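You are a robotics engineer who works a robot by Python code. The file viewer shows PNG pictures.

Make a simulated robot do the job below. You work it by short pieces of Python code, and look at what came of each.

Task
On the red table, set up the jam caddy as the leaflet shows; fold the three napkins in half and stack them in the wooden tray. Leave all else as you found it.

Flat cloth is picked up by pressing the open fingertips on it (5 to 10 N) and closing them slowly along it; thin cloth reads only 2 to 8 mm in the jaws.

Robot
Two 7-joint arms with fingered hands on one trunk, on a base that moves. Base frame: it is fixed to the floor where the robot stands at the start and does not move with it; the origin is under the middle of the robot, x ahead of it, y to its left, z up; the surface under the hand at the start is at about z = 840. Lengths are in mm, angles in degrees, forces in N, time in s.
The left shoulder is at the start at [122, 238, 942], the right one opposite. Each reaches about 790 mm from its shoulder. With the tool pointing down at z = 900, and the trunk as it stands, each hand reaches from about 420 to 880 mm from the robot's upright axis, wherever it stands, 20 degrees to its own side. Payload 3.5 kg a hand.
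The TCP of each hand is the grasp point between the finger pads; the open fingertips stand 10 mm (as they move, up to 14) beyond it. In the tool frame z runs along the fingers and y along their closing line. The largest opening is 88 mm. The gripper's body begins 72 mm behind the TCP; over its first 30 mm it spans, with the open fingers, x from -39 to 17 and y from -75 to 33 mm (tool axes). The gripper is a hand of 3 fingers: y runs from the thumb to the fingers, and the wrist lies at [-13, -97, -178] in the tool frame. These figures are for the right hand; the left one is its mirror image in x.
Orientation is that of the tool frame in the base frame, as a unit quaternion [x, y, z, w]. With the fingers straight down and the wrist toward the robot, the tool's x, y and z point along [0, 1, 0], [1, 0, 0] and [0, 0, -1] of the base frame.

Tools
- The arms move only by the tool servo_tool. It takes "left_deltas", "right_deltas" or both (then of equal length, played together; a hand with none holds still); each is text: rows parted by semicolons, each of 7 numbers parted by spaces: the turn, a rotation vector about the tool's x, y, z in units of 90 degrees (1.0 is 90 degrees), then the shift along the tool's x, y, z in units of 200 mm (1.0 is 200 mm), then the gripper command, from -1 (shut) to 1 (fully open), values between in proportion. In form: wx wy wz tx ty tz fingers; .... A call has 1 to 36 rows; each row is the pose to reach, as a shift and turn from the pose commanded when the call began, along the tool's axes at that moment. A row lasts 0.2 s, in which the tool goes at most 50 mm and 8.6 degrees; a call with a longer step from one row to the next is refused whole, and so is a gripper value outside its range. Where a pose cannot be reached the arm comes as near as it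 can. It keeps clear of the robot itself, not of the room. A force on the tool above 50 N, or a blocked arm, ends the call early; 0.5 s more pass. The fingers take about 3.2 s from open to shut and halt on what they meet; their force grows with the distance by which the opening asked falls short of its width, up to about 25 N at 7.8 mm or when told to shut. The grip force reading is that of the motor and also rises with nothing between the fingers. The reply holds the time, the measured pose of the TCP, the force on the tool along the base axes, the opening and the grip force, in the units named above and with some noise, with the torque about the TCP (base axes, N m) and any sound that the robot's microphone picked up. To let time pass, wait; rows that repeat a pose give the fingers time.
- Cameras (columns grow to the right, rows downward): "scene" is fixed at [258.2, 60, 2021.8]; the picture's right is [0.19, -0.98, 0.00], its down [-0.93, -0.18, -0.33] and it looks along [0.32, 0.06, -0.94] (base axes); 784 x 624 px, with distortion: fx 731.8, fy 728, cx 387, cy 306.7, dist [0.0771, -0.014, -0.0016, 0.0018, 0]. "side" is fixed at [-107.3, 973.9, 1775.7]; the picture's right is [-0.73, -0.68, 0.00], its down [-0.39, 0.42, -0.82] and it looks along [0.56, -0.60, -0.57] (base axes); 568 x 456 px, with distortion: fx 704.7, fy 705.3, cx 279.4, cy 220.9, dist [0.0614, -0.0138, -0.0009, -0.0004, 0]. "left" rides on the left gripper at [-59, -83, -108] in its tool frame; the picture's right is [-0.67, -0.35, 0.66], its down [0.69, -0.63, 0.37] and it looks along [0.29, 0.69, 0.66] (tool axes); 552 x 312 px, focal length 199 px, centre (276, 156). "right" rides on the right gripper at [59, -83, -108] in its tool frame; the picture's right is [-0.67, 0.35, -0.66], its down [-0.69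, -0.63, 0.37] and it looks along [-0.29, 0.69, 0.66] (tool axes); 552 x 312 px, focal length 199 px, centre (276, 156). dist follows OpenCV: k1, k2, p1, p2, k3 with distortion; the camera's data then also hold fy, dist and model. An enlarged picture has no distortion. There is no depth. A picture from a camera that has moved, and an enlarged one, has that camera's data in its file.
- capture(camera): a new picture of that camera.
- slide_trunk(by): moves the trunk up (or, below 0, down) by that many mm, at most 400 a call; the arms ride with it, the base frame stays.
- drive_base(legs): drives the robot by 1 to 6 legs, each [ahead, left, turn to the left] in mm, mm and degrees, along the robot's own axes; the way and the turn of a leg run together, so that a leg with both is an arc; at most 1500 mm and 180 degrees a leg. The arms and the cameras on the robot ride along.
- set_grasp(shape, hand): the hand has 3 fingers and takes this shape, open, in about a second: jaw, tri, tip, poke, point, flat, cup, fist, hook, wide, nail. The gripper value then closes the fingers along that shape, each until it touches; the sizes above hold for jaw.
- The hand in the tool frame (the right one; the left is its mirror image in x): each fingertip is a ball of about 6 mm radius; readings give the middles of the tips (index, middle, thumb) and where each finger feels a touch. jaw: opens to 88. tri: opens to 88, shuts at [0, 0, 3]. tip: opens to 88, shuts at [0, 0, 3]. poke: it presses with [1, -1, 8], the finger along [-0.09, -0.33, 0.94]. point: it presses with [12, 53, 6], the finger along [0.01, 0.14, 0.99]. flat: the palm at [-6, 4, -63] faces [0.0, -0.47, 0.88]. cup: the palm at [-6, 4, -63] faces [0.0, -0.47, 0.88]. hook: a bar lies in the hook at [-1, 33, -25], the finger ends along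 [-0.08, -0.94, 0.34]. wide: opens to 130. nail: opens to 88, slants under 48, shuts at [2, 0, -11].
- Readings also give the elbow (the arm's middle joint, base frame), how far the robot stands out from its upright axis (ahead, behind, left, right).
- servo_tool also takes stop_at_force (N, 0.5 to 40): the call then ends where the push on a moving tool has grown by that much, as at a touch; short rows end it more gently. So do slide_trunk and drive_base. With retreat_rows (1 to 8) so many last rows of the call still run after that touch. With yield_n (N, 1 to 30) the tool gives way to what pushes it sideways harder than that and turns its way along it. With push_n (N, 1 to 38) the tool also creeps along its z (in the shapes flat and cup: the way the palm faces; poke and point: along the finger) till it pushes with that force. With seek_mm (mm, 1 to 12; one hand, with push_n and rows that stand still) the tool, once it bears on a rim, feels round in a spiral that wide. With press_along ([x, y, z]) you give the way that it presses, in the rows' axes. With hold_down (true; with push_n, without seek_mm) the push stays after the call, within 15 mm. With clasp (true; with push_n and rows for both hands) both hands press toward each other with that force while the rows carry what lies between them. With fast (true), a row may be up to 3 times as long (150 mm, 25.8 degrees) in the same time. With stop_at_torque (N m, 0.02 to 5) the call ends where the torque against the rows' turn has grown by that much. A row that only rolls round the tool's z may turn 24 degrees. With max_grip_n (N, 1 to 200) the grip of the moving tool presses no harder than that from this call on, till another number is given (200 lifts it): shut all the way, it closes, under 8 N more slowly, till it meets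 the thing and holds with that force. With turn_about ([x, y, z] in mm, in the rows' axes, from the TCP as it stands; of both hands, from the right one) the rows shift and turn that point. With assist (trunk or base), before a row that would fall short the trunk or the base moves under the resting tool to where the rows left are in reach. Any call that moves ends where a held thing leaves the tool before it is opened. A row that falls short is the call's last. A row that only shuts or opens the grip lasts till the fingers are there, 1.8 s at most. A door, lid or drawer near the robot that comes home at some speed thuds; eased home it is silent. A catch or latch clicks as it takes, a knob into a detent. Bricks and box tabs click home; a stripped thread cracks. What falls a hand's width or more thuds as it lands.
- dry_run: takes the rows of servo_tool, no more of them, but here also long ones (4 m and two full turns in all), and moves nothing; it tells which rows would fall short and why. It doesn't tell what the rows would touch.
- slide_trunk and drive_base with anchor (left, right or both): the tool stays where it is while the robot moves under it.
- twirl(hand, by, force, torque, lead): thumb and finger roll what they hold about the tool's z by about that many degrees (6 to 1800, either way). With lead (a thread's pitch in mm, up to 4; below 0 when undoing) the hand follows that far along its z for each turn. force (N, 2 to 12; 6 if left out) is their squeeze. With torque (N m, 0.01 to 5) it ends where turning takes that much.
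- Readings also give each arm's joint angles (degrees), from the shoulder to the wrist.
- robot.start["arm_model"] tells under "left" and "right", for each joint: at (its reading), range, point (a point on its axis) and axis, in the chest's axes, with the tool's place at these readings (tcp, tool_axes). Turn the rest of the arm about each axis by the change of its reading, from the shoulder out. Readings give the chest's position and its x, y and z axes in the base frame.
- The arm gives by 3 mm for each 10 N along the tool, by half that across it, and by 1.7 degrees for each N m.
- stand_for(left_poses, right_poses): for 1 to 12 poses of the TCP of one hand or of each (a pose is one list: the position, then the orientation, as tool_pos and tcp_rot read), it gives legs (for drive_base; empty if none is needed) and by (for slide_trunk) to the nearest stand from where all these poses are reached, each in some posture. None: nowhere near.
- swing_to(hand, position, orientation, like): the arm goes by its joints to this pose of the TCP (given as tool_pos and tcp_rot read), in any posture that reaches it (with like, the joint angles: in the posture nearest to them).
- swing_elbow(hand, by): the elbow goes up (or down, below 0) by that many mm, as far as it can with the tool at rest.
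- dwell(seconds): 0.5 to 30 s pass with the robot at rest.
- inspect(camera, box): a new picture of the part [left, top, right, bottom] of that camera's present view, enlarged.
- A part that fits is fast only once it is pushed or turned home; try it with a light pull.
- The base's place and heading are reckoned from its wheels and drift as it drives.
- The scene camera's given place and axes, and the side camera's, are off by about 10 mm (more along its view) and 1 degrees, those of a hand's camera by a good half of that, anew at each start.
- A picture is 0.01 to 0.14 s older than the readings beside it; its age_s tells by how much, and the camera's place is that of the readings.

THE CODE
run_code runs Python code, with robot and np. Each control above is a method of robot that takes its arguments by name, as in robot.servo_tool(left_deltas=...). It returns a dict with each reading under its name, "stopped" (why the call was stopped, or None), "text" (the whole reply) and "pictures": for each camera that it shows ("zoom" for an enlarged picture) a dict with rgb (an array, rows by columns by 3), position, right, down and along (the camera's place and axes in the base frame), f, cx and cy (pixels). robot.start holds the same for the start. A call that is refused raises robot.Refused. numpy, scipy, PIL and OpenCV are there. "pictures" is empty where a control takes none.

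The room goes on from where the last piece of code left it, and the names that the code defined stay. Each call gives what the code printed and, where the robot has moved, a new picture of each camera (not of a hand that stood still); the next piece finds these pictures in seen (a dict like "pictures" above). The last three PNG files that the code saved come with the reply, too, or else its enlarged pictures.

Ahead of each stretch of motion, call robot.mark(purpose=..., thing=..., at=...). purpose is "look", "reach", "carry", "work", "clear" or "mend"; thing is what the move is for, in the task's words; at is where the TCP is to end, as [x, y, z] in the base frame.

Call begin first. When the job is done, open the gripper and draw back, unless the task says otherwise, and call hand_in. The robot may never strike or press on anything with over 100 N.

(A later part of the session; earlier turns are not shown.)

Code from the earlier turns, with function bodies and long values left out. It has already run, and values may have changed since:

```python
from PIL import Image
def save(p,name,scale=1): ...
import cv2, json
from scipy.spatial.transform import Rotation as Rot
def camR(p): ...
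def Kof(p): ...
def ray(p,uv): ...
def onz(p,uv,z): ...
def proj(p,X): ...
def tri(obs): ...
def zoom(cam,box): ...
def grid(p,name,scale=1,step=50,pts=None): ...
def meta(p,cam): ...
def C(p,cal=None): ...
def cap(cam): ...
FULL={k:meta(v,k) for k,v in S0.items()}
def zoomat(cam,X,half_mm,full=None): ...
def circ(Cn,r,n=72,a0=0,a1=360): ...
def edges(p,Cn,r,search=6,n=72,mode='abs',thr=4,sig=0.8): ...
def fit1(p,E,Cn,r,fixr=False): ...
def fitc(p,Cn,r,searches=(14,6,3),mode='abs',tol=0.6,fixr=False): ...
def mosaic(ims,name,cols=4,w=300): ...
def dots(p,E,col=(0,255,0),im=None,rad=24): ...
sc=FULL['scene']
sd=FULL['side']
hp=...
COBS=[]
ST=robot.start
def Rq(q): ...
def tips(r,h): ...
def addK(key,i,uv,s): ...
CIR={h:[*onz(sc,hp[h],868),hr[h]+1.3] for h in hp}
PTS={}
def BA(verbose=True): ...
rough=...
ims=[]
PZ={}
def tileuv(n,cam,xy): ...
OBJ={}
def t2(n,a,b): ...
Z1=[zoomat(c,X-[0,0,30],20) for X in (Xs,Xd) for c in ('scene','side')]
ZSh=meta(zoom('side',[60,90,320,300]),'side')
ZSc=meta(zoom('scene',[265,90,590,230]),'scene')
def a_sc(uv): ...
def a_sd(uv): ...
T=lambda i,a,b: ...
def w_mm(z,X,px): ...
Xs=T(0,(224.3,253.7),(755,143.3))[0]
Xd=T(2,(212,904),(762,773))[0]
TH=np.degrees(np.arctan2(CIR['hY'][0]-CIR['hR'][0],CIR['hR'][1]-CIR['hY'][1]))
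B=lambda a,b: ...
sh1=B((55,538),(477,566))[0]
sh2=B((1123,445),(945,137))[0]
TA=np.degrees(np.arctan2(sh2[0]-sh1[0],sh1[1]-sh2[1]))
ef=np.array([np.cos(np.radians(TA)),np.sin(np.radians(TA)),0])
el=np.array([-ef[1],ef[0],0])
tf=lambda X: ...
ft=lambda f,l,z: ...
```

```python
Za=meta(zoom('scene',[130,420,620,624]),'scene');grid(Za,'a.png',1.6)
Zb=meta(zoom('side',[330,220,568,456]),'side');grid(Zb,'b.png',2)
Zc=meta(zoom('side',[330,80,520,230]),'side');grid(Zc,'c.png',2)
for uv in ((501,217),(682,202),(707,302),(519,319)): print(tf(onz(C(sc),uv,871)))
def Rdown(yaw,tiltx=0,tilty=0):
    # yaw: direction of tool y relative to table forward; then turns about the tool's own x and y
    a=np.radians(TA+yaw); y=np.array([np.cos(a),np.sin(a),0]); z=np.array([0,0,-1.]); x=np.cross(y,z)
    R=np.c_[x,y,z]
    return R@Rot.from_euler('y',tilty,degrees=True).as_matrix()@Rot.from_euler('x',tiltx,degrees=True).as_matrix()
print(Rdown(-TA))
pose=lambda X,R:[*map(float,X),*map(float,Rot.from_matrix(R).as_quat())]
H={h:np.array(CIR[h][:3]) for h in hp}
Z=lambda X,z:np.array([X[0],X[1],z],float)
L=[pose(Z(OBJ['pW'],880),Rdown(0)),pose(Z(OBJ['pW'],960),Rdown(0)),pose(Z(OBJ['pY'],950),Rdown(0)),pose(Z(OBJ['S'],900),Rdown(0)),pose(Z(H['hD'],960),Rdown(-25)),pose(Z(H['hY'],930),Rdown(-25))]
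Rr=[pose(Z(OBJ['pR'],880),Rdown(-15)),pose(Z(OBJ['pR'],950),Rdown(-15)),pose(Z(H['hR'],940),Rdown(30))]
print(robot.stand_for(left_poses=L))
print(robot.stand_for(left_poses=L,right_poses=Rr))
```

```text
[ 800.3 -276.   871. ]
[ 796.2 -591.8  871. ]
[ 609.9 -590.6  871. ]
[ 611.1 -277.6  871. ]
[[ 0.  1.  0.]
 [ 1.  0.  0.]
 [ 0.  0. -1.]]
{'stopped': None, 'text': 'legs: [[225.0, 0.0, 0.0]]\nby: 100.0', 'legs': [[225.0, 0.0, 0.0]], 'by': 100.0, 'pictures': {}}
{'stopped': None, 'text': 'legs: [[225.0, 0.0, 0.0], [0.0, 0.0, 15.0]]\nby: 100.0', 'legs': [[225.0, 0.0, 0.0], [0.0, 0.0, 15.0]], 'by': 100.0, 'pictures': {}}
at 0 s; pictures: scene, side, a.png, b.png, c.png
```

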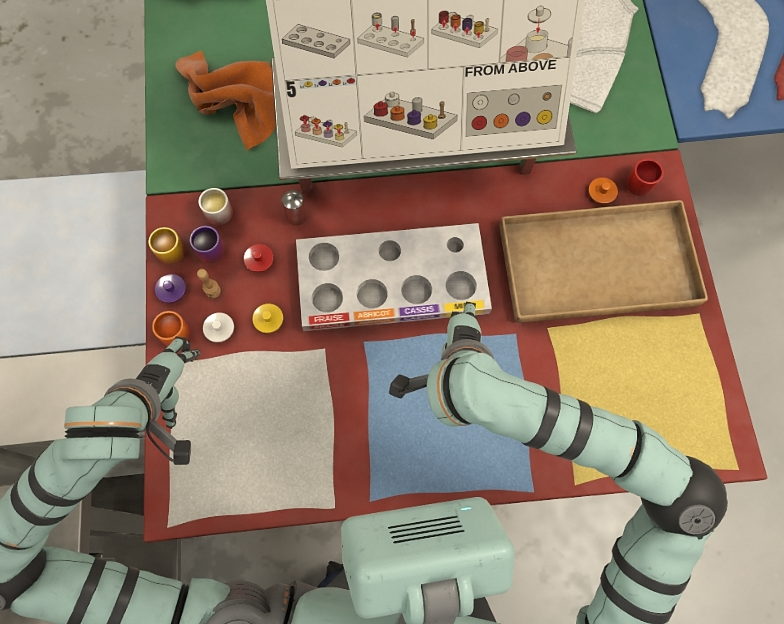

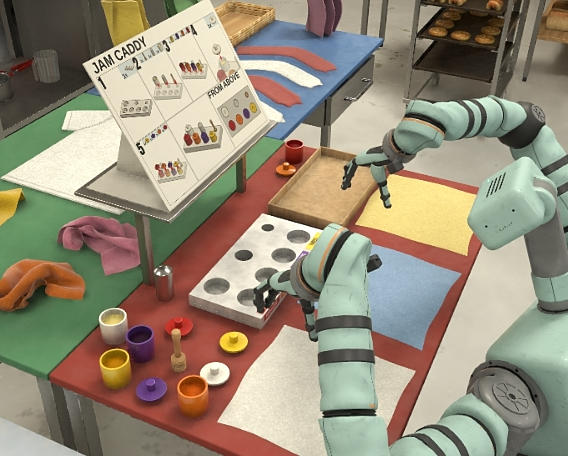

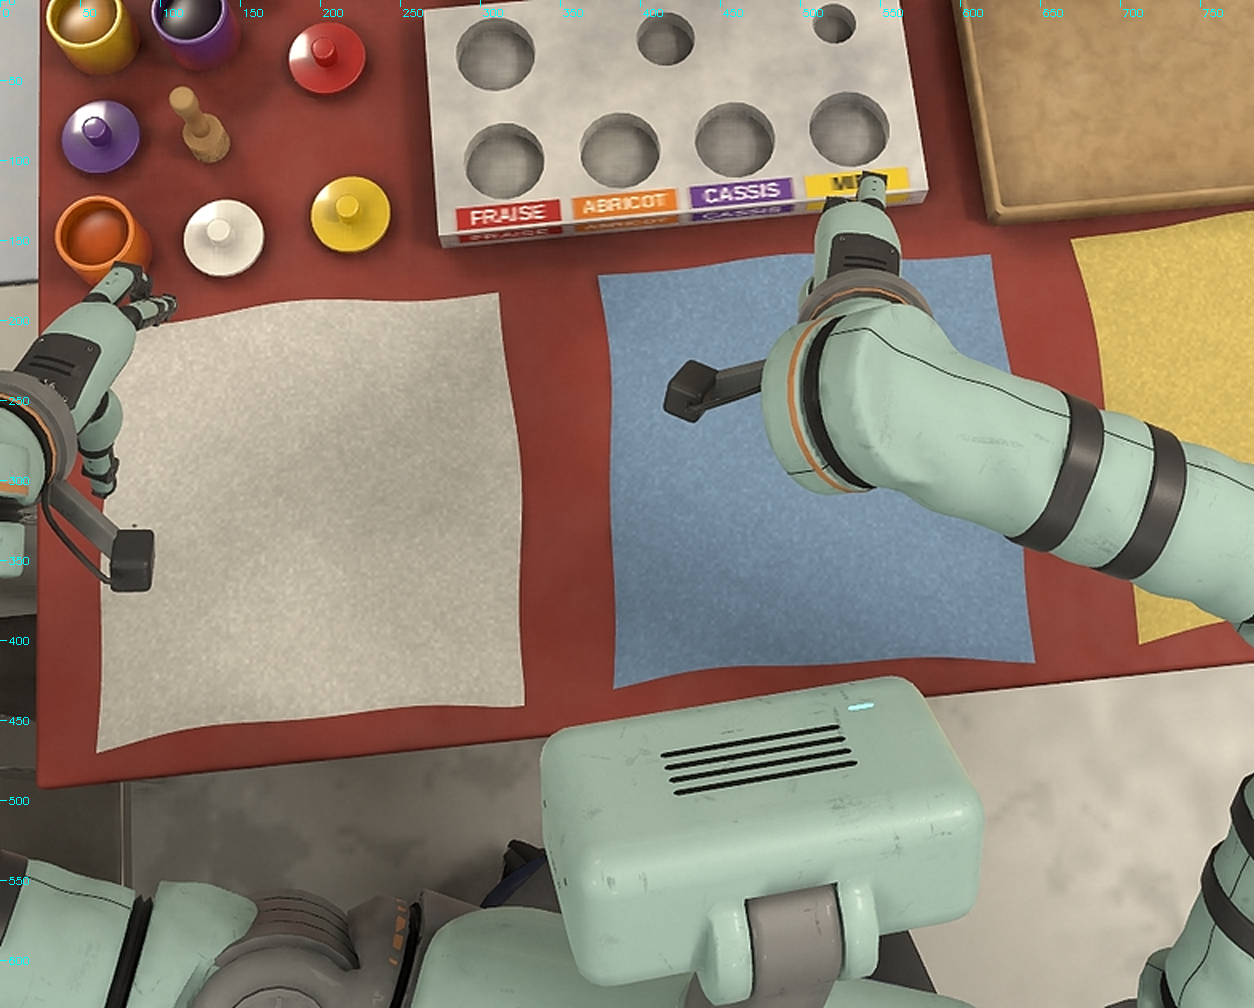

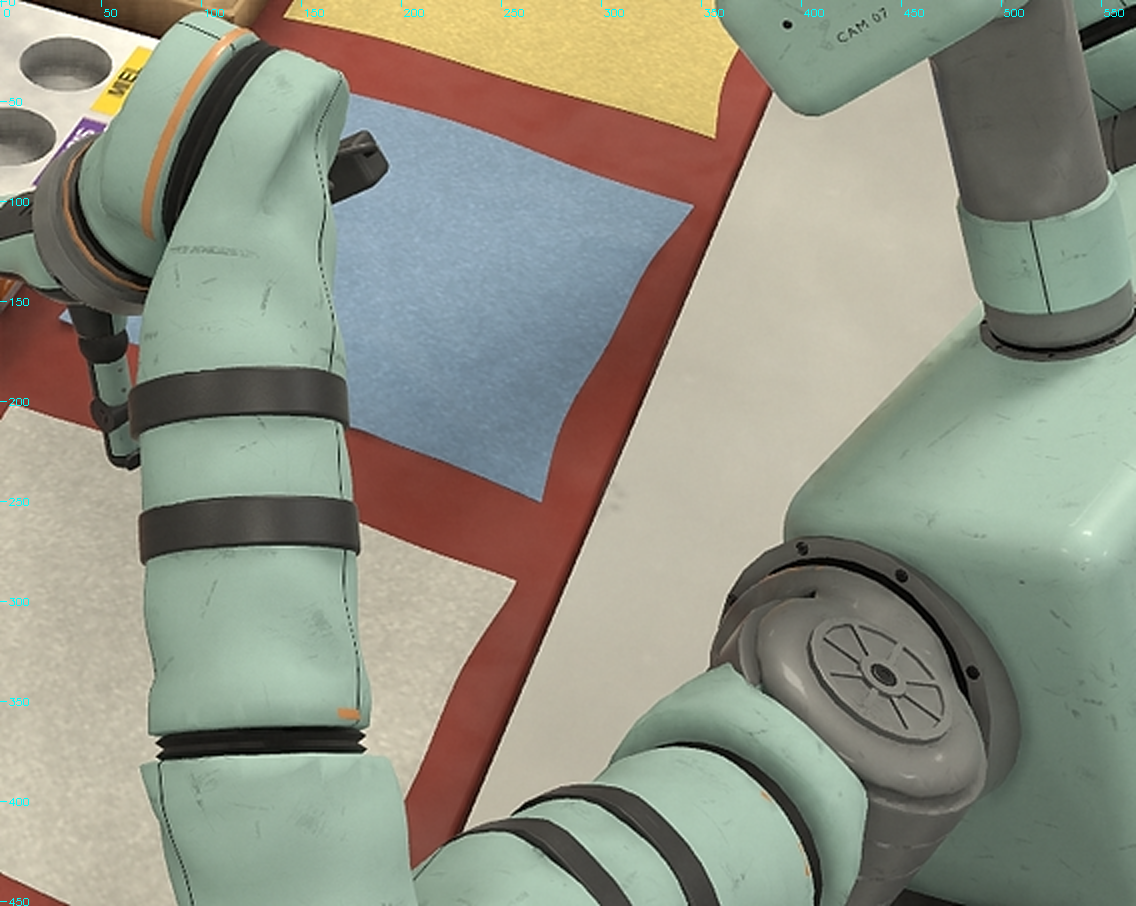

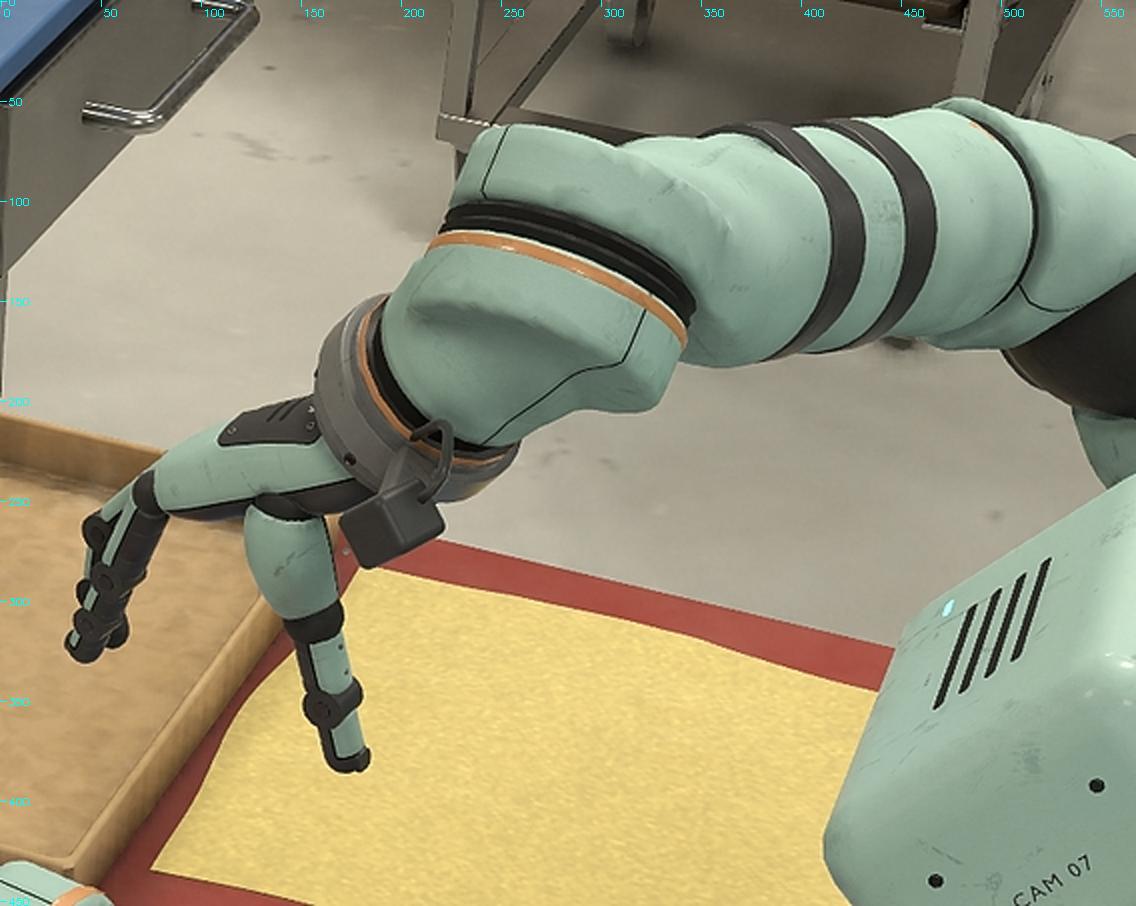

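```python
AM=ST['arm_model']
def rodr(a,t):
    K=np.array([[0,-a[2],a[1]],[a[2],0,-a[0]],[-a[1],a[0],0]]); return np.eye(3)+np.sin(t)*K+(1-np.cos(t))*K@K
MD={h:dict(at=np.array(AM[h]['at']),rng=np.array(AM[h]['range']),pt=np.array(AM[h]['point']),ax=np.array([np.array(a)/np.linalg.norm(a) for a in AM[h]['axis']]),tcp=np.array(AM[h]['tcp']),R=np.array(AM[h]['tool_axes']).T) for h in ('left','right')}
def fk(h,q,chest):
    m=MD[h]; R=chest[1].copy(); t=chest[0].copy(); P=[];A=[]
    for i in range(7):
        P.append(R@m['pt'][i]+t);A.append(R@m['ax'][i])
        Ri=rodr(m['ax'][i],np.radians(q[i]-m['at'][i])); t=t+R@(m['pt'][i]-Ri@m['pt'][i]); R=R@Ri
    return R@m['tcp']+t,R@m['R'],np.array(P),np.array(A)
def chest_of(r): return (np.array(r['chest position'],float),np.array(r['chest axes'],float).T)
def ik(h,X,R,q0,chest,it=60,mg=3):
    m=MD[h]; q=np.array(q0,float); mid=m['rng'].mean(1); half=np.ptp(m['rng'],axis=1)/2
    for k in range(it):
        p,Rc,P,A=fk(h,q,chest); e=np.r_[(X-p)/300,Rot.from_matrix(R@Rc.T).as_rotvec()]
        J=np.vstack([np.cross(A,p-P).T/300,A.T])
        Jp=J.T@np.linalg.inv(J@J.T+1e-4*np.eye(6))
        g=-((q-mid)/half)**5*0.15
        dq=Jp@e+((np.eye(7)-Jp@J)@g if k<it-10 else 0)
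        dq=np.degrees(dq); dq*=min(1,12/ (np.abs(dq).max()+1e-9))
        q=np.clip(q+dq,m['rng'][:,0]+mg,m['rng'][:,1]-mg)
    p,Rc,P,A=fk(h,q,chest)
    return q,np.linalg.norm(X-p),np.degrees(Rot.from_matrix(R@Rc.T).magnitude()),P[3]
CH0=chest_of(ST)
for h in ('left','right'):
    p,R,P,A=fk(h,ST[h+'_joint angles'],CH0); print(p,ST[h+'_tool_pos'],P[3],P[1])
def chest_at(f0,l0,head,dz=0,pitch=25.06,cx=100):
    Rz=rodr(np.array([0,0,1.]),np.radians(TA+head)); return (ft(f0,l0,944+dz)+Rz@np.array([cx,0,0]),Rz@rodr(np.array([0,1.,0]),np.radians(pitch)))
def test(ch,items,show=True):
    q={h:np.array(ST[h+'_joint angles']) for h in MD}
    for h,n,X,R in items:
        qq,e,a,elb=ik(h,X,R,q[h],ch); q[h]=qq
        print(h,n,np.round(qq).astype(int),'err',round(e,1),round(a,1),'elb',np.round(tf(elb)))
items=[('left','pO',Z(OBJ['pO'],880),Rdown(0)),('left','pW',Z(OBJ['pW'],880),Rdown(0)),('left','pWup',Z(OBJ['pW'],950),Rdown(0)),('left','hW',Z(H['hW'],930),Rdown(-15)),('left','S',Z(OBJ['S'],900),Rdown(-15)),('left','hD',Z(H['hD'],960),Rdown(-35)),('left','hY',Z(H['hY'],890),Rdown(-35)),('left','pY',Z(OBJ['pY'],880),Rdown(0)),
 ('right','pR',Z(OBJ['pR'],880),Rdown(-15)),('right','pRup',Z(OBJ['pR'],930),Rdown(-15)),('right','hR',Z(H['hR'],930),Rdown(35))]
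for ch in ((0,0,-TA),(100,-110,0),(120,-110,0)):
    print(ch);test(chest_at(*ch),items)
print('up');test(chest_at(150,-110,0,100,15,65),items)
```

```text
[ 411.2  375.1 1048.4] [415.7, 376.8, 1044.9] [ 144.5  524.2 1038. ] [121.8 238.1 942.3]
[ 535.2   17.8 1056.1] [540.1, 19.0, 1052.8] [ 384.5 -265.4 1153.1] [ 156.5 -229.3  957.4]
(0, 0, np.float64(-17.095067746064736))
left pO [-15 100  55 106 106 -86  64] err 0.0 0.0 elb [318. 459. 992.]
left pW [-56 144  76  32 126 -68  32] err 88.2 7.7 elb [ 456.  298. 1026.]
left pWup [-52 144  94   5 123 -85  11] err 211.5 7.8 elb [ 450.  294. 1046.]
left hW [   1  144   98    5  119  -90 -169] err 582.2 166.1 elb [ 341.  306. 1168.]
left S [ 106  144  104    5  112  -82 -169] err 1150.3 175.2 elb [ 124.  448. 1030.]
left hD [ 167  144  107    5  101  -81 -169] err 1260.6 166.5 elb [210. 459. 865.]
left hY [ 167  144  117    5   97  -71 -169] err 1228.7 162.9 elb [215. 459. 864.]
left pY [ 167  144  131    5  156 -161  -71] err 847.6 134.4 elb [222. 459. 863.]
right pR [ 119   31  -79    5 -106   72 -169] err 140.2 32.9 elb [ 372. -357.  978.]
right pRup [ 121   33  -85    5  -98   75 -169] err 152.3 36.4 elb [ 369. -364.  989.]
right hR [ 141   -3  -83   17  -88   78 -169] err 34.2 34.6 elb [ 351. -153. 1033.]
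(100, -110, 0)
left pO [-15 106  53 107 112 -75  51] err 0.0 0.0 elb [ 289.  413. 1015.]
left pW [-53 144  79  46 123 -66  32] err 114.0 10.8 elb [ 446.  306. 1036.]
left pWup [-48 144  85  37 126 -78  31] err 142.9 13.6 elb [ 442.  301. 1052.]
left hW [-38 144  80  84 118 -71  57] err 55.8 6.7 elb [ 430.  295. 1081.]
left S [-48 144  82  60 122 -66  36] err 144.8 14.5 elb [ 442.  302. 1052.]
left hD [-36 144  87  78 121 -69  55] err 271.8 29.7 elb [ 426.  293. 1089.]
left hY [-37 144  85  98 107 -64  72] err 214.0 25.9 elb [ 429.  294. 1084.]
left pY [-44 138  65  62 129 -60  25] err 0.0 0.0 elb [ 419.  327. 1054.]
right pR [ 126   75 -100   59 -104   68 -169] err 1.0 1.7 elb [ 469. -541. 1040.]
right pRup [ 134   73 -106   52 -100   73 -169] err 4.8 8.5 elb [ 471. -525. 1064.]
right hR [ 144   29  -89   77 -106   73 -151] err 0.0 0.0 elb [ 519. -301. 1102.]
(120, -110, 0)
left pO [-15 102  56 112 111 -80  53] err 0.0 0.0 elb [ 295.  420. 1000.]
left pW [-51 144  76  54 122 -64  35] err 69.8 6.9 elb [ 465.  304. 1042.]
left pWup [-47 144  83  45 126 -77  34] err 97.1 9.5 elb [ 461.  300. 1057.]
left hW [-35 144  78  90 118 -71  60] err 34.5 4.4 elb [ 447.  294. 1088.]
left S [-47 144  81  66 121 -66  39] err 112.8 11.6 elb [ 461.  301. 1055.]
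left hD [-35 144  87  81 120 -69  57] err 255.3 28.6 elb [ 444.  292. 1092.]
left hY [-36 144  85 101 107 -64  75] err 202.1 25.1 elb [ 447.  293. 1088.]
left pY [-39 134  60  70 126 -59  29] err 0.0 0.0 elb [ 420.  340. 1061.]
right pR [ 125   80  -97   67 -109   70 -167] err 0.0 0.0 elb [ 470. -559. 1039.]
right pRup [ 134   78 -103   61 -105   74 -169] err 2.5 4.4 elb [ 472. -546. 1065.]
right hR [ 145   30  -88   82 -108   74 -147] err 0.0 0.0 elb [ 537. -307. 1106.]
up
left pO [-17 107  25 116  92 -53  54] err 0.0 0.0 elb [ 294.  416. 1119.]
left pW [-63 144  63  60 121 -43  33] err 113.1 11.6 elb [ 450.  318. 1141.]
left pWup [-63 144  72  56 123 -56  34] err 99.9 9.8 elb [ 450.  315. 1146.]
left hW [-53 144  72  97 101 -54  65] err 61.4 7.7 elb [ 442.  308. 1173.]
left S [-63 144  73  72 111 -47  41] err 143.4 14.7 elb [ 450.  315. 1145.]
left hD [-52 144  82  92 104 -56  65] err 270.6 30.5 elb [ 440.  304. 1182.]
left hY [-56 144  81 109  85 -57  88] err 239.8 29.5 elb [ 444.  308. 1170.]
left pY [-56 141  49  73 127 -35  22] err 0.0 0.0 elb [ 435.  327. 1154.]
right pR [ 104   75  -99   70 -108   54 -155] err 0.0 0.0 elb [ 475. -563. 1112.]
right pRup [ 110   76 -100   69 -106   60 -160] err 0.0 0.0 elb [ 471. -560. 1133.]
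right hR [ 131   25  -98   88 -111   57 -131] err 0.0 0.0 elb [ 543. -297. 1188.]
at 0 s; pictures: none, as the robot has not moved
```

```python
import time
rng=np.random.default_rng(0)
def margin(h,q): m=MD[h]['rng']; return float(np.min(np.minimum(q-m[:,0],m[:,1]-q)))
def sols(h,X,R,ch,n=30):
    out=[]
    for i in range(n):
        m=MD[h]['rng']; q,e,a,elb=ik(h,X,R,rng.uniform(m[:,0]*0.8,m[:,1]*0.9),ch,it=70)
        if e<1 and a<0.5 and not any(np.abs(q-o[0]).max()<25 for o in out): out.append((q,elb))
    return out
def chain(h,q,ch,its):
    res=[]
    for _,n,X,R in its:
        q,e,a,elb=ik(h,X,R,q,ch,it=50); res.append((n,np.round(q).astype(int).tolist(),round(e,1),round(margin(h,q)),np.round(tf(elb)).tolist()))
    return res
t=time.time()
ch=chest_at(110,-110,0)
for h in ('left','right'):
    its=[i for i in items if i[0]==h]
    for q,elb in sols(h,its[1][2],its[1][3],ch):
        print(h,'branch')
        for r in chain(h,q,ch,its[1:]+its[:1]): print('   ',r)
print(time.time()-t)
```

```text
left branch
    ('pW', [121, 8, 87, 65, -27, -98, -14], np.float64(0.0), 31, [564.0, 54.0, 970.0])
    ('pWup', [126, 14, 81, 56, -26, -105, -5], np.float64(0.0), 37, [563.0, 76.0, 1007.0])
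    ('hW', [129, -20, 80, 98, -17, -124, -9], np.float64(28.1), 3, [494.0, -82.0, 970.0])
    ('S', [121, -7, 77, 73, -13, -113, -8], np.float64(0.0), 16, [540.0, -16.0, 952.0])
    ('hD', [118, -20, 41, 69, 24, -136, 31], np.float64(24.0), 3, [496.0, -80.0, 933.0])
    ('hY', [92, -20, 10, 95, 60, -161, 64], np.float64(26.6), 3, [481.0, -58.0, 822.0])
    ('pY', [78, 51, 12, 77, 83, -128, 46], np.float64(0.0), 36, [502.0, 297.0, 856.0])
    ('pO', [31, 89, 23, 112, 111, -102, 60], np.float64(0.0), 32, [325.0, 422.0, 926.0])
left branch
    ('pW', [91, 48, -9, 63, 76, -112, 45], np.float64(0.0), 52, [536.0, 258.0, 897.0])
    ('pWup', [104, 53, -21, 55, 85, -112, 46], np.float64(0.0), 52, [539.0, 257.0, 963.0])
    ('hW', [106, 62, -46, 97, 107, -107, 75], np.float64(0.0), 47, [520.0, 287.0, 981.0])
    ('S', [104, 55, -45, 72, 98, -97, 51], np.float64(0.0), 66, [539.0, 259.0, 960.0])
    ('hD', [122, 29, -50, 69, 102, -103, 62], np.float64(0.0), 48, [566.0, 104.0, 1009.0])
    ('hY', [117, 37, -60, 96, 100, -98, 81], np.float64(0.0), 48, [568.0, 150.0, 990.0])
    ('pY', [91, 83, -44, 78, 105, -86, 43], np.float64(0.0), 59, [438.0, 372.0, 971.0])
    ('pO', [79, 119, -47, 115, 114, -65, 47], np.float64(0.0), 28, [282.0, 402.0, 1054.0])
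left branch
    ('pW', [95, 59, -31, 64, 88, -99, 47], np.float64(0.0), 62, [521.0, 290.0, 934.0])
    ('pWup', [107, 59, -35, 55, 94, -105, 47], np.float64(0.0), 53, [529.0, 273.0, 983.0])
    ('hW', [109, 64, -51, 97, 107, -103, 74], np.float64(0.0), 47, [515.0, 291.0, 994.0])
    ('S', [106, 56, -48, 72, 99, -95, 51], np.float64(0.0), 64, [537.0, 262.0, 967.0])
    ('hD', [123, 29, -51, 69, 103, -102, 62], np.float64(0.0), 47, [565.0, 105.0, 1011.0])
    ('hY', [118, 37, -60, 96, 100, -97, 81], np.float64(0.0), 48, [568.0, 150.0, 991.0])
    ('pY', [91, 83, -45, 78, 105, -86, 43], np.float64(0.0), 59, [437.0, 372.0, 972.0])
    ('pO', [80, 119, -48, 115, 114, -65, 47], np.float64(0.0), 28, [282.0, 402.0, 1053.0])
left branch
    ('pW', [118, 8, 81, 65, 96, 103, 106], np.float64(0.0), 31, [566.0, 60.0, 955.0])
    ('pWup', [125, 14, 80, 56, 89, 106, 109], np.float64(0.0), 37, [564.0, 77.0, 1004.0])
    ('hW', [125, -20, 75, 98, 76, 129, 83], np.float64(22.4), 3, [498.0, -79.0, 955.0])
    ('S', [120, -6, 76, 73, 94, 114, 98], np.float64(0.0), 17, [540.0, -15.0, 949.0])
    ('hD', [115, -18, 31, 69, 109, 140, 112], np.float64(0.0), 5, [502.0, -71.0, 921.0])
    ('hY', [93, -20, 12, 96, 89, 161, 93], np.float64(56.7), 3, [482.0, -58.0, 824.0])
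    ('pY', [113, 13, 79, 79, 92, 119, 84], np.float64(0.0), 36, [571.0, 91.0, 941.0])
    ('pO', [134, 5, 98, 116, 70, 118, 50], np.float64(0.0), 28, [546.0, 24.0, 1028.0])
right branch
    ('pRup', [101, 67, -33, 56, 90, -104, 52], np.float64(0.0), 54, [503.0, -535.0, 971.0])
    ('hR', [123, 22, -55, 79, 100, -105, 80], np.float64(0.0), 45, [563.0, -292.0, 1001.0])
    ('pR', [97, 71, -43, 62, 92, -93, 53], np.float64(0.0), 60, [487.0, -554.0, 959.0])
right branch
    ('pRup', [96, 53, -1, 56, 69, -119, 49], np.float64(0.0), 45, [531.0, -496.0, 931.0])
    ('hR', [119, 18, -47, 79, 97, -112, 81], np.float64(0.0), 41, [564.0, -281.0, 977.0])
    ('pR', [93, 68, -32, 62, 87, -98, 53], np.float64(0.0), 60, [493.0, -549.0, 942.0])
right branch
    ('pRup', [120, 21, 78, 57, 90, 102, 116], np.float64(0.0), 44, [569.0, -342.0, 989.0])
    ('hR', [104, -20, 6, 78, 114, 149, 123], np.float64(8.5), 3, [489.0, -146.0, 875.0])
    ('pR', [109, 19, 68, 63, 102, 107, 116], np.float64(0.0), 42, [572.0, -347.0, 928.0])
right branch
    ('pRup', [109, 72, -54, 57, 99, -94, 52], np.float64(0.0), 55, [489.0, -544.0, 1000.0])
    ('hR', [126, 24, -59, 79, 101, -101, 79], np.float64(0.0), 44, [561.0, -296.0, 1015.0])
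    ('pR', [99, 73, -48, 63, 94, -90, 53], np.float64(0.0), 61, [484.0, -557.0, 969.0])
right branch
    ('pRup', [120, 21, 78, 57, -26, -102, 0], np.float64(0.0), 44, [570.0, -342.0, 988.0])
    ('hR', [114, -20, 39, 116, -3, -149, 30], np.float64(344.5), 3, [498.0, -147.0, 915.0])
    ('pR', [103, 23, 56, 63, 5, -114, 13], np.float64(0.0), 46, [569.0, -370.0, 905.0])
2.1916799545288086
at 0 s; pictures: none, as the robot has not moved
```

```python
from scipy.spatial.transform import Slerp
LAST=dict(ST)
def upd(r):
    for k,v in r.items():
        if k not in ('pictures',): LAST[k]=v
    return r
CMD={h:(np.array(ST[h+'_tool_pos'],float),Rq(ST[h+'_tcp_rot'])) for h in ('left','right')}
GR={'left':1.0,'right':1.0}
def gval(w): return float(np.clip(w/44.-1,-1,1))
def rowtxt(h,path):
    p0,R0=CMD[h]; out=[]
    for X,R,g in path:
        w=Rot.from_matrix(R0.T@R).as_rotvec()/(np.pi/2); t=R0.T@(np.array(X)-p0)/200
        out.append(' '.join('%.5f'%v for v in (*w,*t,g)))
    return '; '.join(out)
r=robot.dry_run(left_deltas=rowtxt('left',[(Z(OBJ['pW'],960),Rdown(0),1),(Z(OBJ['pW'],880),Rdown(0),1)]));print(r['text'])
print(robot.stand_for(left_poses=[pose(Z(OBJ['pW'],880),Rdown(0))])['text'])
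print(robot.stand_for(right_poses=[pose(Z(OBJ['pR'],880),Rdown(-15))])['text'])
print(robot.stand_for(left_poses=[pose(Z(H['hD'],950),Rdown(-35))])['text'])
for x in (700,740,760,780,800,820,840,860,900):
    print(x,robot.stand_for(left_poses=[pose([x,238,880],Rdown(-TA))])['text'].replace('\n',' '), ik('left',np.array([x,238,880.]),Rdown(-TA),[100,55,-45,60,100,-100,55],CH0)[:2])
```

```text
every row is in reach
left fingertips at the last pose, as now bent (base frame): [[814.0, 473.0, 880.0], [811.0, 487.0, 879.0], [718.0, 449.0, 881.0]]
legs: [[150.0, 75.0, 0.0]]
by: 100.0
legs: [[225.0, 0.0, 0.0], [0.0, 0.0, 30.0]]
by: 100.0
legs: [[150.0, -150.0, 0.0]]
by: 0.0
700 legs: [[75.0, 0.0, 0.0]] by: 0.0 (array([102.1,  68.2, -52.2,  89.4,  97.3, -96.9,  73.2]), np.float64(3.639754730461873e-13))
740 legs: [[75.0, 0.0, 0.0]] by: 0.0 (array([103.1,  61. , -50. ,  76.6,  93.8, -96.2,  65.6]), np.float64(2.0495186137532011e-13))
760 legs: [[75.0, 0.0, 0.0]] by: 0.0 (array([104. ,  57. , -48.6,  69.2,  91.6, -95.4,  61.2]), np.float64(3.595093471822542e-13))
780 legs: [[75.0, 0.0, 0.0], [0.0, 0.0, -15.0]] by: 0.0 (array([105.2,  52.6, -46.7,  60.9,  88.9, -94.4,  56.1]), np.float64(1.8198773652309366e-13))
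800 legs: [[75.0, 0.0, 0.0], [0.0, 0.0, -15.0]] by: 0.0 (array([107.2,  47.7, -44.4,  51. ,  85.5, -92.5,  49.9]), np.float64(3.410605131648481e-13))
820 legs: [[225.0, 0.0, 0.0]] by: 100.0 (array([110.6,  42. , -42.2,  37.9,  81.5, -88.9,  41.8]), np.float64(2.2914314707516465e-13))
840 legs: [[225.0, 0.0, 0.0]] by: 100.0 (array([117.5,  34.4, -41. ,  17. ,  77.3, -81.3,  29.1]), np.float64(3.8798495751287856))
860 legs: [[225.0, 0.0, 0.0]] by: 100.0 (array([117.7,  34.6, -47.2,  17. ,  80.5, -79.7,  29.4]), np.float64(23.170303879236943))
900 legs: [[225.0, 0.0, 0.0], [0.0, 0.0, -15.0]] by: 100.0 (array([117.3,  34.2, -50.7,  17. ,  79.7, -78.2,  29.5]), np.float64(62.22964348220964))
at 0 s; pictures: scene, side
```

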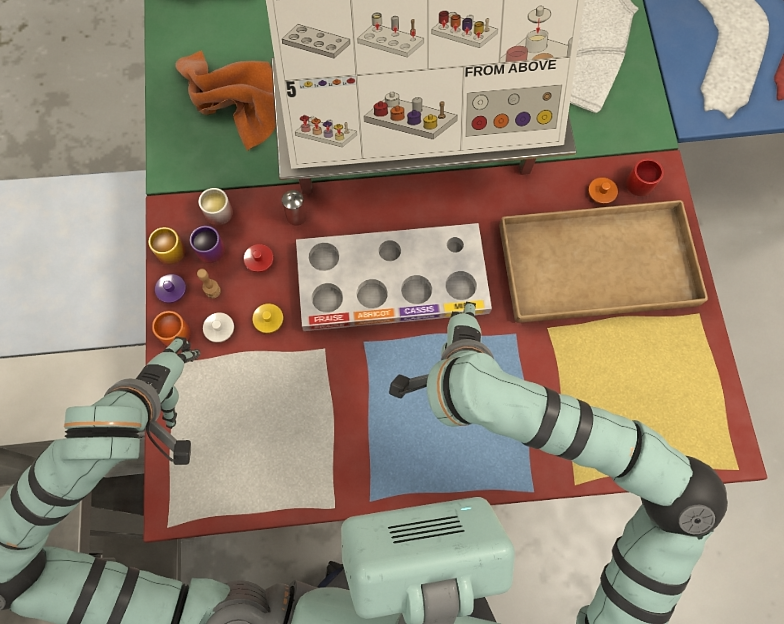

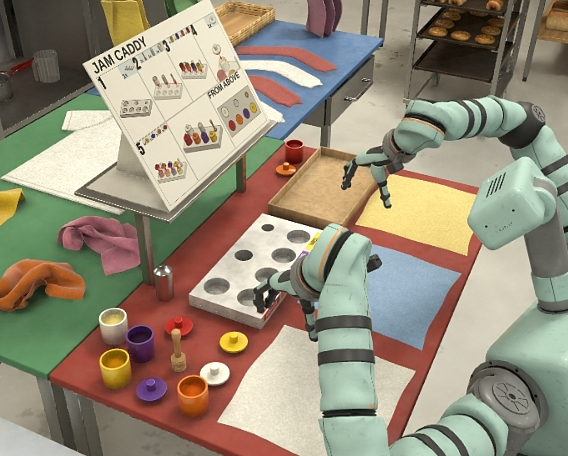

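```python
robot.mark(purpose='reach',thing='white pot of the jam caddy',at=[float(v) for v in Z(OBJ['pW'],883)])
r=upd(robot.slide_trunk(by=100)); print(r['text'])
```

```text
clock: 1.8
left_tool_pos: [417.0, 377.1, 1143.0]
left_tcp_rot: [0.708, 0.706, -0.001, 0.0]
left_wrist_force: [-1.3, 0.8, 0.5]
left_moment: [-0.09, -0.14, 0.0]
left_gripper_width: 87.8
left_gripper_force: 0.1
left_shape: jaw
left_fingertips: [[-4.9, 48.9, 1.8], [8.6, 48.9, 3.4], [-0.5, -49.5, 1.1]]
left_joint angles: [-14.0, 106.9, 71.6, 109.5, 137.8, -111.2, 69.4]
left_elbow: [120.0, 521.0, 1161.0]
right_tool_pos: [541.6, 19.3, 1150.8]
right_tcp_rot: [0.707, 0.707, -0.004, 0.001]
right_wrist_force: [-0.3, 0.1, 1.2]
right_moment: [0.04, -0.08, -0.05]
right_gripper_width: 87.8
right_gripper_force: 0.0
right_shape: jaw
right_fingertips: [[5.3, 48.9, 2.4], [-9.4, 50.1, 3.2], [-0.3, -50.6, 1.1]]
right_joint angles: [145.9, 41.5, -92.1, 82.4, -110.7, 97.2, -138.5]
right_elbow: [321.0, -253.0, 1294.0]
trunk travel left (down, up): [-147.0, 307.0]
robot x, y, heading: [1.3, -0.4, -0.0]
stands out: [610.0, 230.0, 590.0, 320.0]
chest position: [48.0, 1.8, 1064.4]
chest axes: [[0.9685, -0.0004, -0.249], [0.0, 1.0, -0.0017], [0.249, 0.0016, 0.9685]]
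at 2 s; pictures: scene, right, left, side
```

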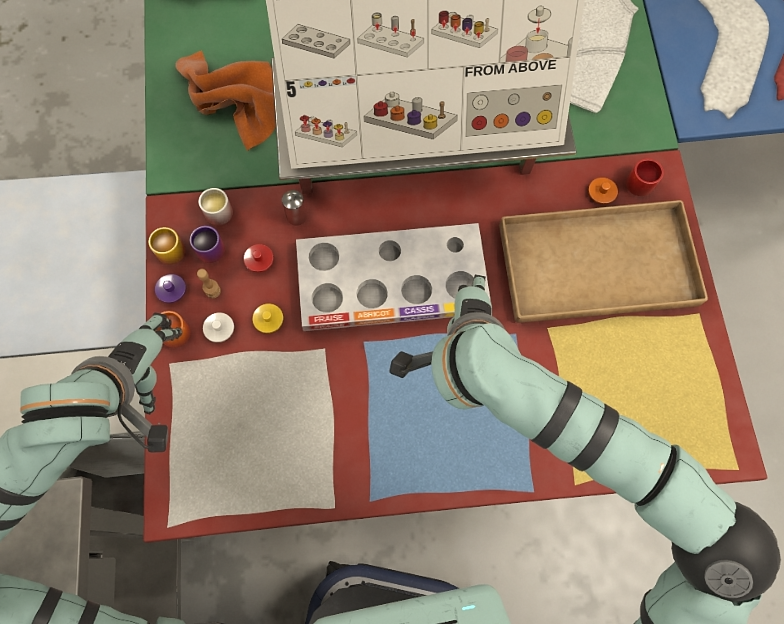

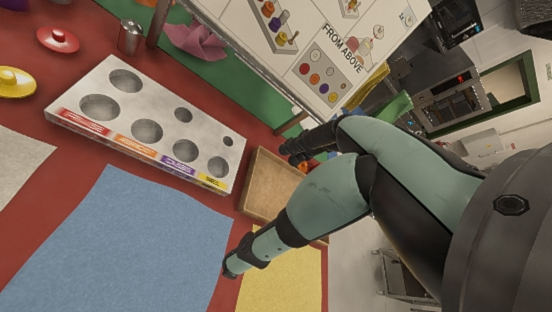

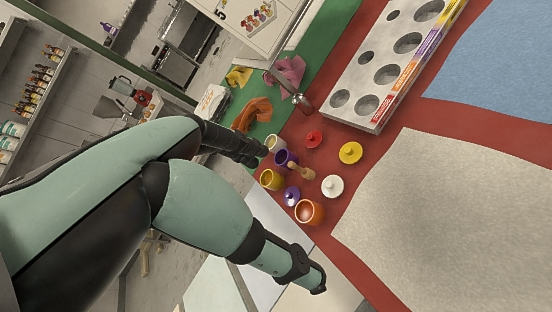

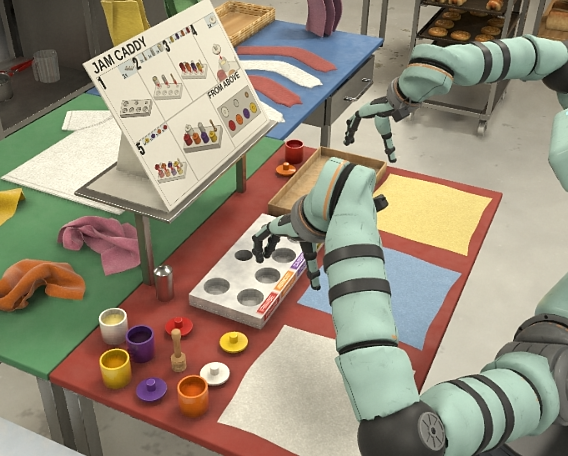

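```python
def refresh(cams=('scene','side','left','right')):
    for c in cams: FULL[c]=cap(c)
def inview(cam,X,m=8):
    p=C(FULL[cam]); uv=proj(p,X); H_,W_=p['rgb'].shape[:2]
    return np.dot(X-p['position'],p['along'])>30 and m<uv[0]<W_-m and m<uv[1]<H_-m
def see_holes(cam,names,add=True,searches=(14,8,4)):
    ims=[];out=[]
    for h in names:
        X=np.array(CIR[h][:3])
        if not inview(cam,X): continue
        z=zoomat(cam,X,40)
        try: Cn,r,E=fitc(z,X,CIR[h][3],mode='up',searches=searches)
        except Exception as e: print(h,'fail'); continue
        ok=len(E)>40 and abs(r-CIR[h][3])<1.0
        print(cam,h,Cn-X,round(r,2),len(E),ok); ims.append(dots(z,E,rad=40))
        if ok: out.append((h,z,E))
    if add: COBS.extend(out)
    return ims,out
refresh()
ims=see_holes('left',hp)[0]+see_holes('right',hp)[0]
BA()
# rough hand model (spheres, right hand tool frame)
ax=np.array([0,.602,.798]);wr=np.array([-13,-97,-178.])
HS=[(wr+ax*s,rr) for s,rr in ((-20,48),(0,48),(25,44),(45,38),(55,34))]+[(np.array([-12,-25,-100.]),24),(np.array([-10,0,-86.]),22),(np.array([-10,18,-74.]),18),(np.array([59,-83,-108.]),22),(np.array([0,-40,-60.]),20)]
def hand_sph(h,X,R): return [(X+R@(c*([-1,1,1] if h=='left' else 1)),r) for c,r in HS]
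def boxd(p,lo,hi): return np.linalg.norm(np.maximum(0,np.maximum(lo-p,p-hi)))
def shelf_clear(h,X,R): return min(boxd(tf(c),np.array([819,-368,1027]),np.array([1060,87,1045]))-r for c,r in hand_sph(h,X,R))
CH=chest_at(170,-110,0,120.4,14.4,47)
QG=np.array([100,55,-45,70,100,-100,55.])
for yaw,tx,ty in ((0,0,0),(0,-10,0),(0,10,0),(-70,0,0),(-90,0,0),(30,0,25),(30,0,-25),(40,0,35),(40,0,-35),(-40,0,35),(-40,0,-35),(-60,0,30),(-60,0,-30)):
    R=Rdown(yaw,tx,ty); X=Z(OBJ['S'],898); q,e,a,elb=ik('left',X,R,QG,CH); q2,e2,a2,_=ik('left',Z(H['hS'],935),R,q,CH)
    print((yaw,tx,ty),'zdir',np.round(tf(R[:,2]),2).tolist(),'clr',round(shelf_clear('left',X,R)),round(shelf_clear('left',X+[0,0,35],R)),round(shelf_clear('left',Z(H['hS'],935),R)),np.round(q),round(e,1),round(margin('left',q)),'| hole',round(e2,1),round(margin('left',q2)))
```

```text
left hW [ 0.1 -0.1  0. ] 26.29 72 True
left hS [ 0.1 -0.2  0. ] 19.38 72 True
left hD [ 0.2 -0.5  0. ] 14.43 72 True
left hR [ 0.1 -0.   0. ] 26.31 72 True
left hO [ 0.1 -0.1  0. ] 26.33 72 True
left hP [ 0.1 -0.3  0. ] 26.31 72 True
left hY [ 0.1 -0.5  0. ] 26.33 60 True
right hW [1.  0.5 0. ] 26.38 72 True
right hS [1.  0.3 0. ] 19.4 72 True
right hD [1.  0.1 0. ] 14.42 72 True
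right hR [0.8 0.4 0. ] 26.4 72 True
right hO [0.8 0.3 0. ] 26.34 72 True
right hP [0.8 0.1 0. ] 26.29 72 True
right hY [0.9 0.  0. ] 26.29 72 True
scene [0.38, -0.27, 0.42, -5.25, -1.02, -14.34]
side [0.02, -0.46, 0.59, -1.86, 0.9, -3.86]
left [0.26, -0.13, -0.25, 1.27, -3.3, 10.13]
right [0.23, 0.49, 0.02, 4.73, -3.16, -0.56]
hD [778.7, 40.0, 869.5, 14.4]
hO [662.0, 163.1, 869.5, 26.4]
hP [684.2, 90.4, 869.5, 26.3]
hR [639.9, 235.7, 869.5, 26.4]
hS [745.5, 148.9, 869.5, 19.4]
hW [712.3, 257.8, 869.5, 26.4]
hY [706.2, 17.8, 869.5, 26.4]
b1 [582.9, 161.9, 844.0]
b2 [648.6, -89.1, 841.4]
b3 [394.0, -152.4, 841.0]
b4 [328.3, 99.0, 841.2]
w0 [483.1, 471.8, 841.0]
w1 [559.6, 223.4, 840.8]
w2 [308.2, 150.2, 840.9]
w3 [230.8, 398.1, 840.0]
y1 [669.1, -139.5, 840.9]
y2 [745.8, -387.4, 840.0]
y3 [494.1, -462.0, 840.0]
y4 [417.3, -213.8, 841.2]
[('tip', 'left', 0.54), ('tip', 'left', 0.52), ('tip', 'left', 1.22), ('tip', 'right', 0.9), ('tip', 'right', 0.77), ('tip', 'side', 0.86), ('tip', 'side', 1.33), ('tip', 'side', 2.06), ('tip', 'side', 0.93), ('tip', 'side', 0.86), ('tip', 'scene', 0.96), ('tip', 'scene', 1.5)]
cost 28.330064066115852
(0, 0, 0) zdir [0.0, 0.0, -1.0] clr -1 -18 30 [ 84.  53. -55.  82.  81. -86.  73.] 0.0 62 | hole 0.0 46
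(0, -10, 0) zdir [0.17, 0.0, -0.98] clr 13 -12 42 [ 78.  55. -52.  91.  67. -81.  78.] 0.0 53 | hole 0.0 38
(0, 10, 0) zdir [-0.17, -0.0, -0.98] clr -23 -18 21 [ 88.  48. -56.  71.  92. -93.  68.] 0.0 69 | hole 0.0 55
(-70, 0, 0) zdir [0.0, 0.0, -1.0] clr 12 -14 32 [  81.   38.  -23.   49.  112. -104.  -20.] 0.0 47 | hole 0.0 55
(-90, 0, 0) zdir [0.0, 0.0, -1.0] clr 11 -14 21 [  97.   28.  -10.   11.  105. -118.  -49.] 0.1 9 | hole 865.0 3
(30, 0, 25) zdir [-0.21, 0.37, -0.91] clr -33 -24 24 [ 103.   34.  -83.   58.   95. -118.  106.] 0.0 46 | hole 0.0 36
(30, 0, -25) zdir [0.21, -0.37, -0.91] clr 15 9 55 [ 74.  55. -47.  92.  70. -85. 114.] 0.0 52 | hole 0.0 20
(40, 0, 35) zdir [-0.37, 0.44, -0.82] clr -44 -29 18 [ 103.   16.  -76.   25.   89. -126.   99.] 0.0 23 | hole 0.0 20
(40, 0, -35) zdir [0.37, -0.44, -0.82] clr 20 20 72 [ 64.  49. -34.  97.  58. -91. 125.] 0.0 47 | hole 0.0 22
(-40, 0, 35) zdir [0.37, 0.44, -0.82] clr 20 -5 58 [ 79.  53. -54.  93.  64. -79.  30.] 0.0 51 | hole 0.0 39
(-40, 0, -35) zdir [-0.37, -0.44, -0.82] clr 41 26 16 [  84.   32.   -4.   27.  110. -110.    7.] 0.0 25 | hole 0.0 54
(-60, 0, 30) zdir [0.43, 0.25, -0.87] clr 16 -8 64 [ 73.  54. -43.  88.  80. -69.  -5.] 0.0 56 | hole 0.0 37
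(-60, 0, -30) zdir [-0.43, -0.25, -0.87] clr 41 10 -11 [  90.   32.  -16.   20.  124. -123.   -3.] 33.2 18 | hole 0.0 41
at 2 s; pictures: 137_zoom.png, 138_zoom.png, 139_zoom.png
```

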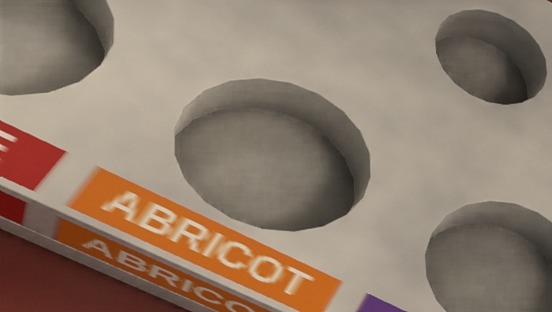

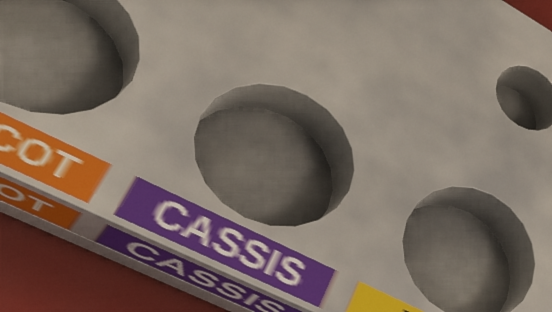

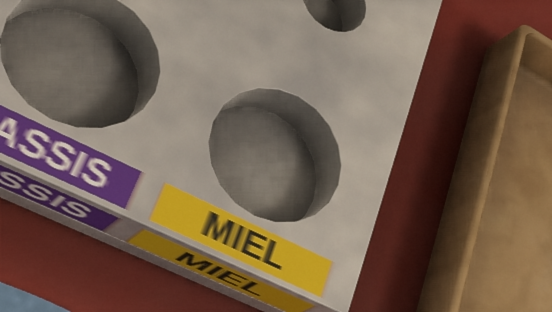

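```python
OLD={'scene':np.array([0.27,-0.27,0.51,-5.73,0.93,-11.9]),'side':np.array([-0.03,-0.35,0.59,0.81,1.71,-0.83])}
OOBS={n:[(sc,proj(C(sc,OLD),X)),(sd,proj(C(sd,OLD),X))] for n,X in OBJ.items()}
def reobj():
    for n,o in OOBS.items(): OBJ[n]=tri([(C(p),uv) for p,uv in o])[0]
    for h in hp: H[h]=np.array(CIR[h][:3])
reobj()
for n in OBJ: print(n,OBJ[n])
d=ft(170,-110,0); ab=rodr(np.array([0,0,1.]),np.radians(-TA/2))@d/np.sinc(np.radians(TA/2)/np.pi)
print(ab)
r=upd(robot.drive_base(legs=[[float(ab[0]),float(ab[1]),float(TA)]])); print(r['text'])
```

```text
pW [768.4 464.6 889.2]
pP [695.6 459.7 889. ]
pY [679.  526.3 889.3]
pO [535.2 476.3 889.2]
pR [ 973.1 -266.8  889.1]
lR [695.1 372.1 850. ]
lY [590.4 329.3 850.1]
lW [558.2 406.9 850.3]
lP [610.3 505.7 850.3]
lO [ 943.4 -202.2  850.6]
kR [695.4 372.1 866.6]
kY [590.6 329.2 866.6]
kW [558.5 406.6 867.2]
kP [610.2 505.3 867.8]
kO [ 943.9 -202.4  866.6]
S [789.9 327.4 915. ]
D [621.6 434.8 927.7]
[185.1 -83.8   0. ]
clock: 4.0
left_tool_pos: [484.1, 426.0, 1144.8]
left_tcp_rot: [0.596, 0.803, 0.0, 0.0]
left_wrist_force: [0.6, 1.4, -1.0]
left_moment: [0.0, -0.05, -0.25]
left_gripper_width: 87.8
left_gripper_force: 0.0
left_shape: jaw
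left_fingertips: [[-4.9, 48.9, 1.8], [8.6, 48.9, 3.4], [-0.5, -49.5, 1.1]]
left_joint angles: [-14.0, 106.8, 72.0, 109.5, 138.0, -111.6, 69.6]
left_elbow: [159.0, 478.0, 1161.0]
right_tool_pos: [707.6, 120.1, 1153.1]
right_tcp_rot: [0.596, 0.803, -0.002, 0.002]
right_wrist_force: [-0.1, 0.5, 0.2]
right_moment: [0.01, -0.2, -0.01]
right_gripper_width: 87.8
right_gripper_force: 0.0
right_shape: jaw
right_fingertips: [[5.3, 48.9, 2.4], [-9.4, 50.1, 3.2], [-0.3, -50.6, 1.1]]
right_joint angles: [146.2, 41.6, -92.0, 82.6, -110.7, 97.3, -138.5]
right_elbow: [577.0, -205.0, 1295.0]
trunk travel left (down, up): [-148.0, 307.0]
robot x, y, heading: [198.6, -53.7, 16.7]
stands out: [600.0, 240.0, 590.0, 320.0]
chest position: [242.0, -40.5, 1064.4]
chest axes: [[0.9264, 0.2827, -0.2486], [-0.2922, 0.9563, -0.0015], [0.2374, 0.074, 0.9686]]
at 4 s; pictures: scene, right, left, side
```

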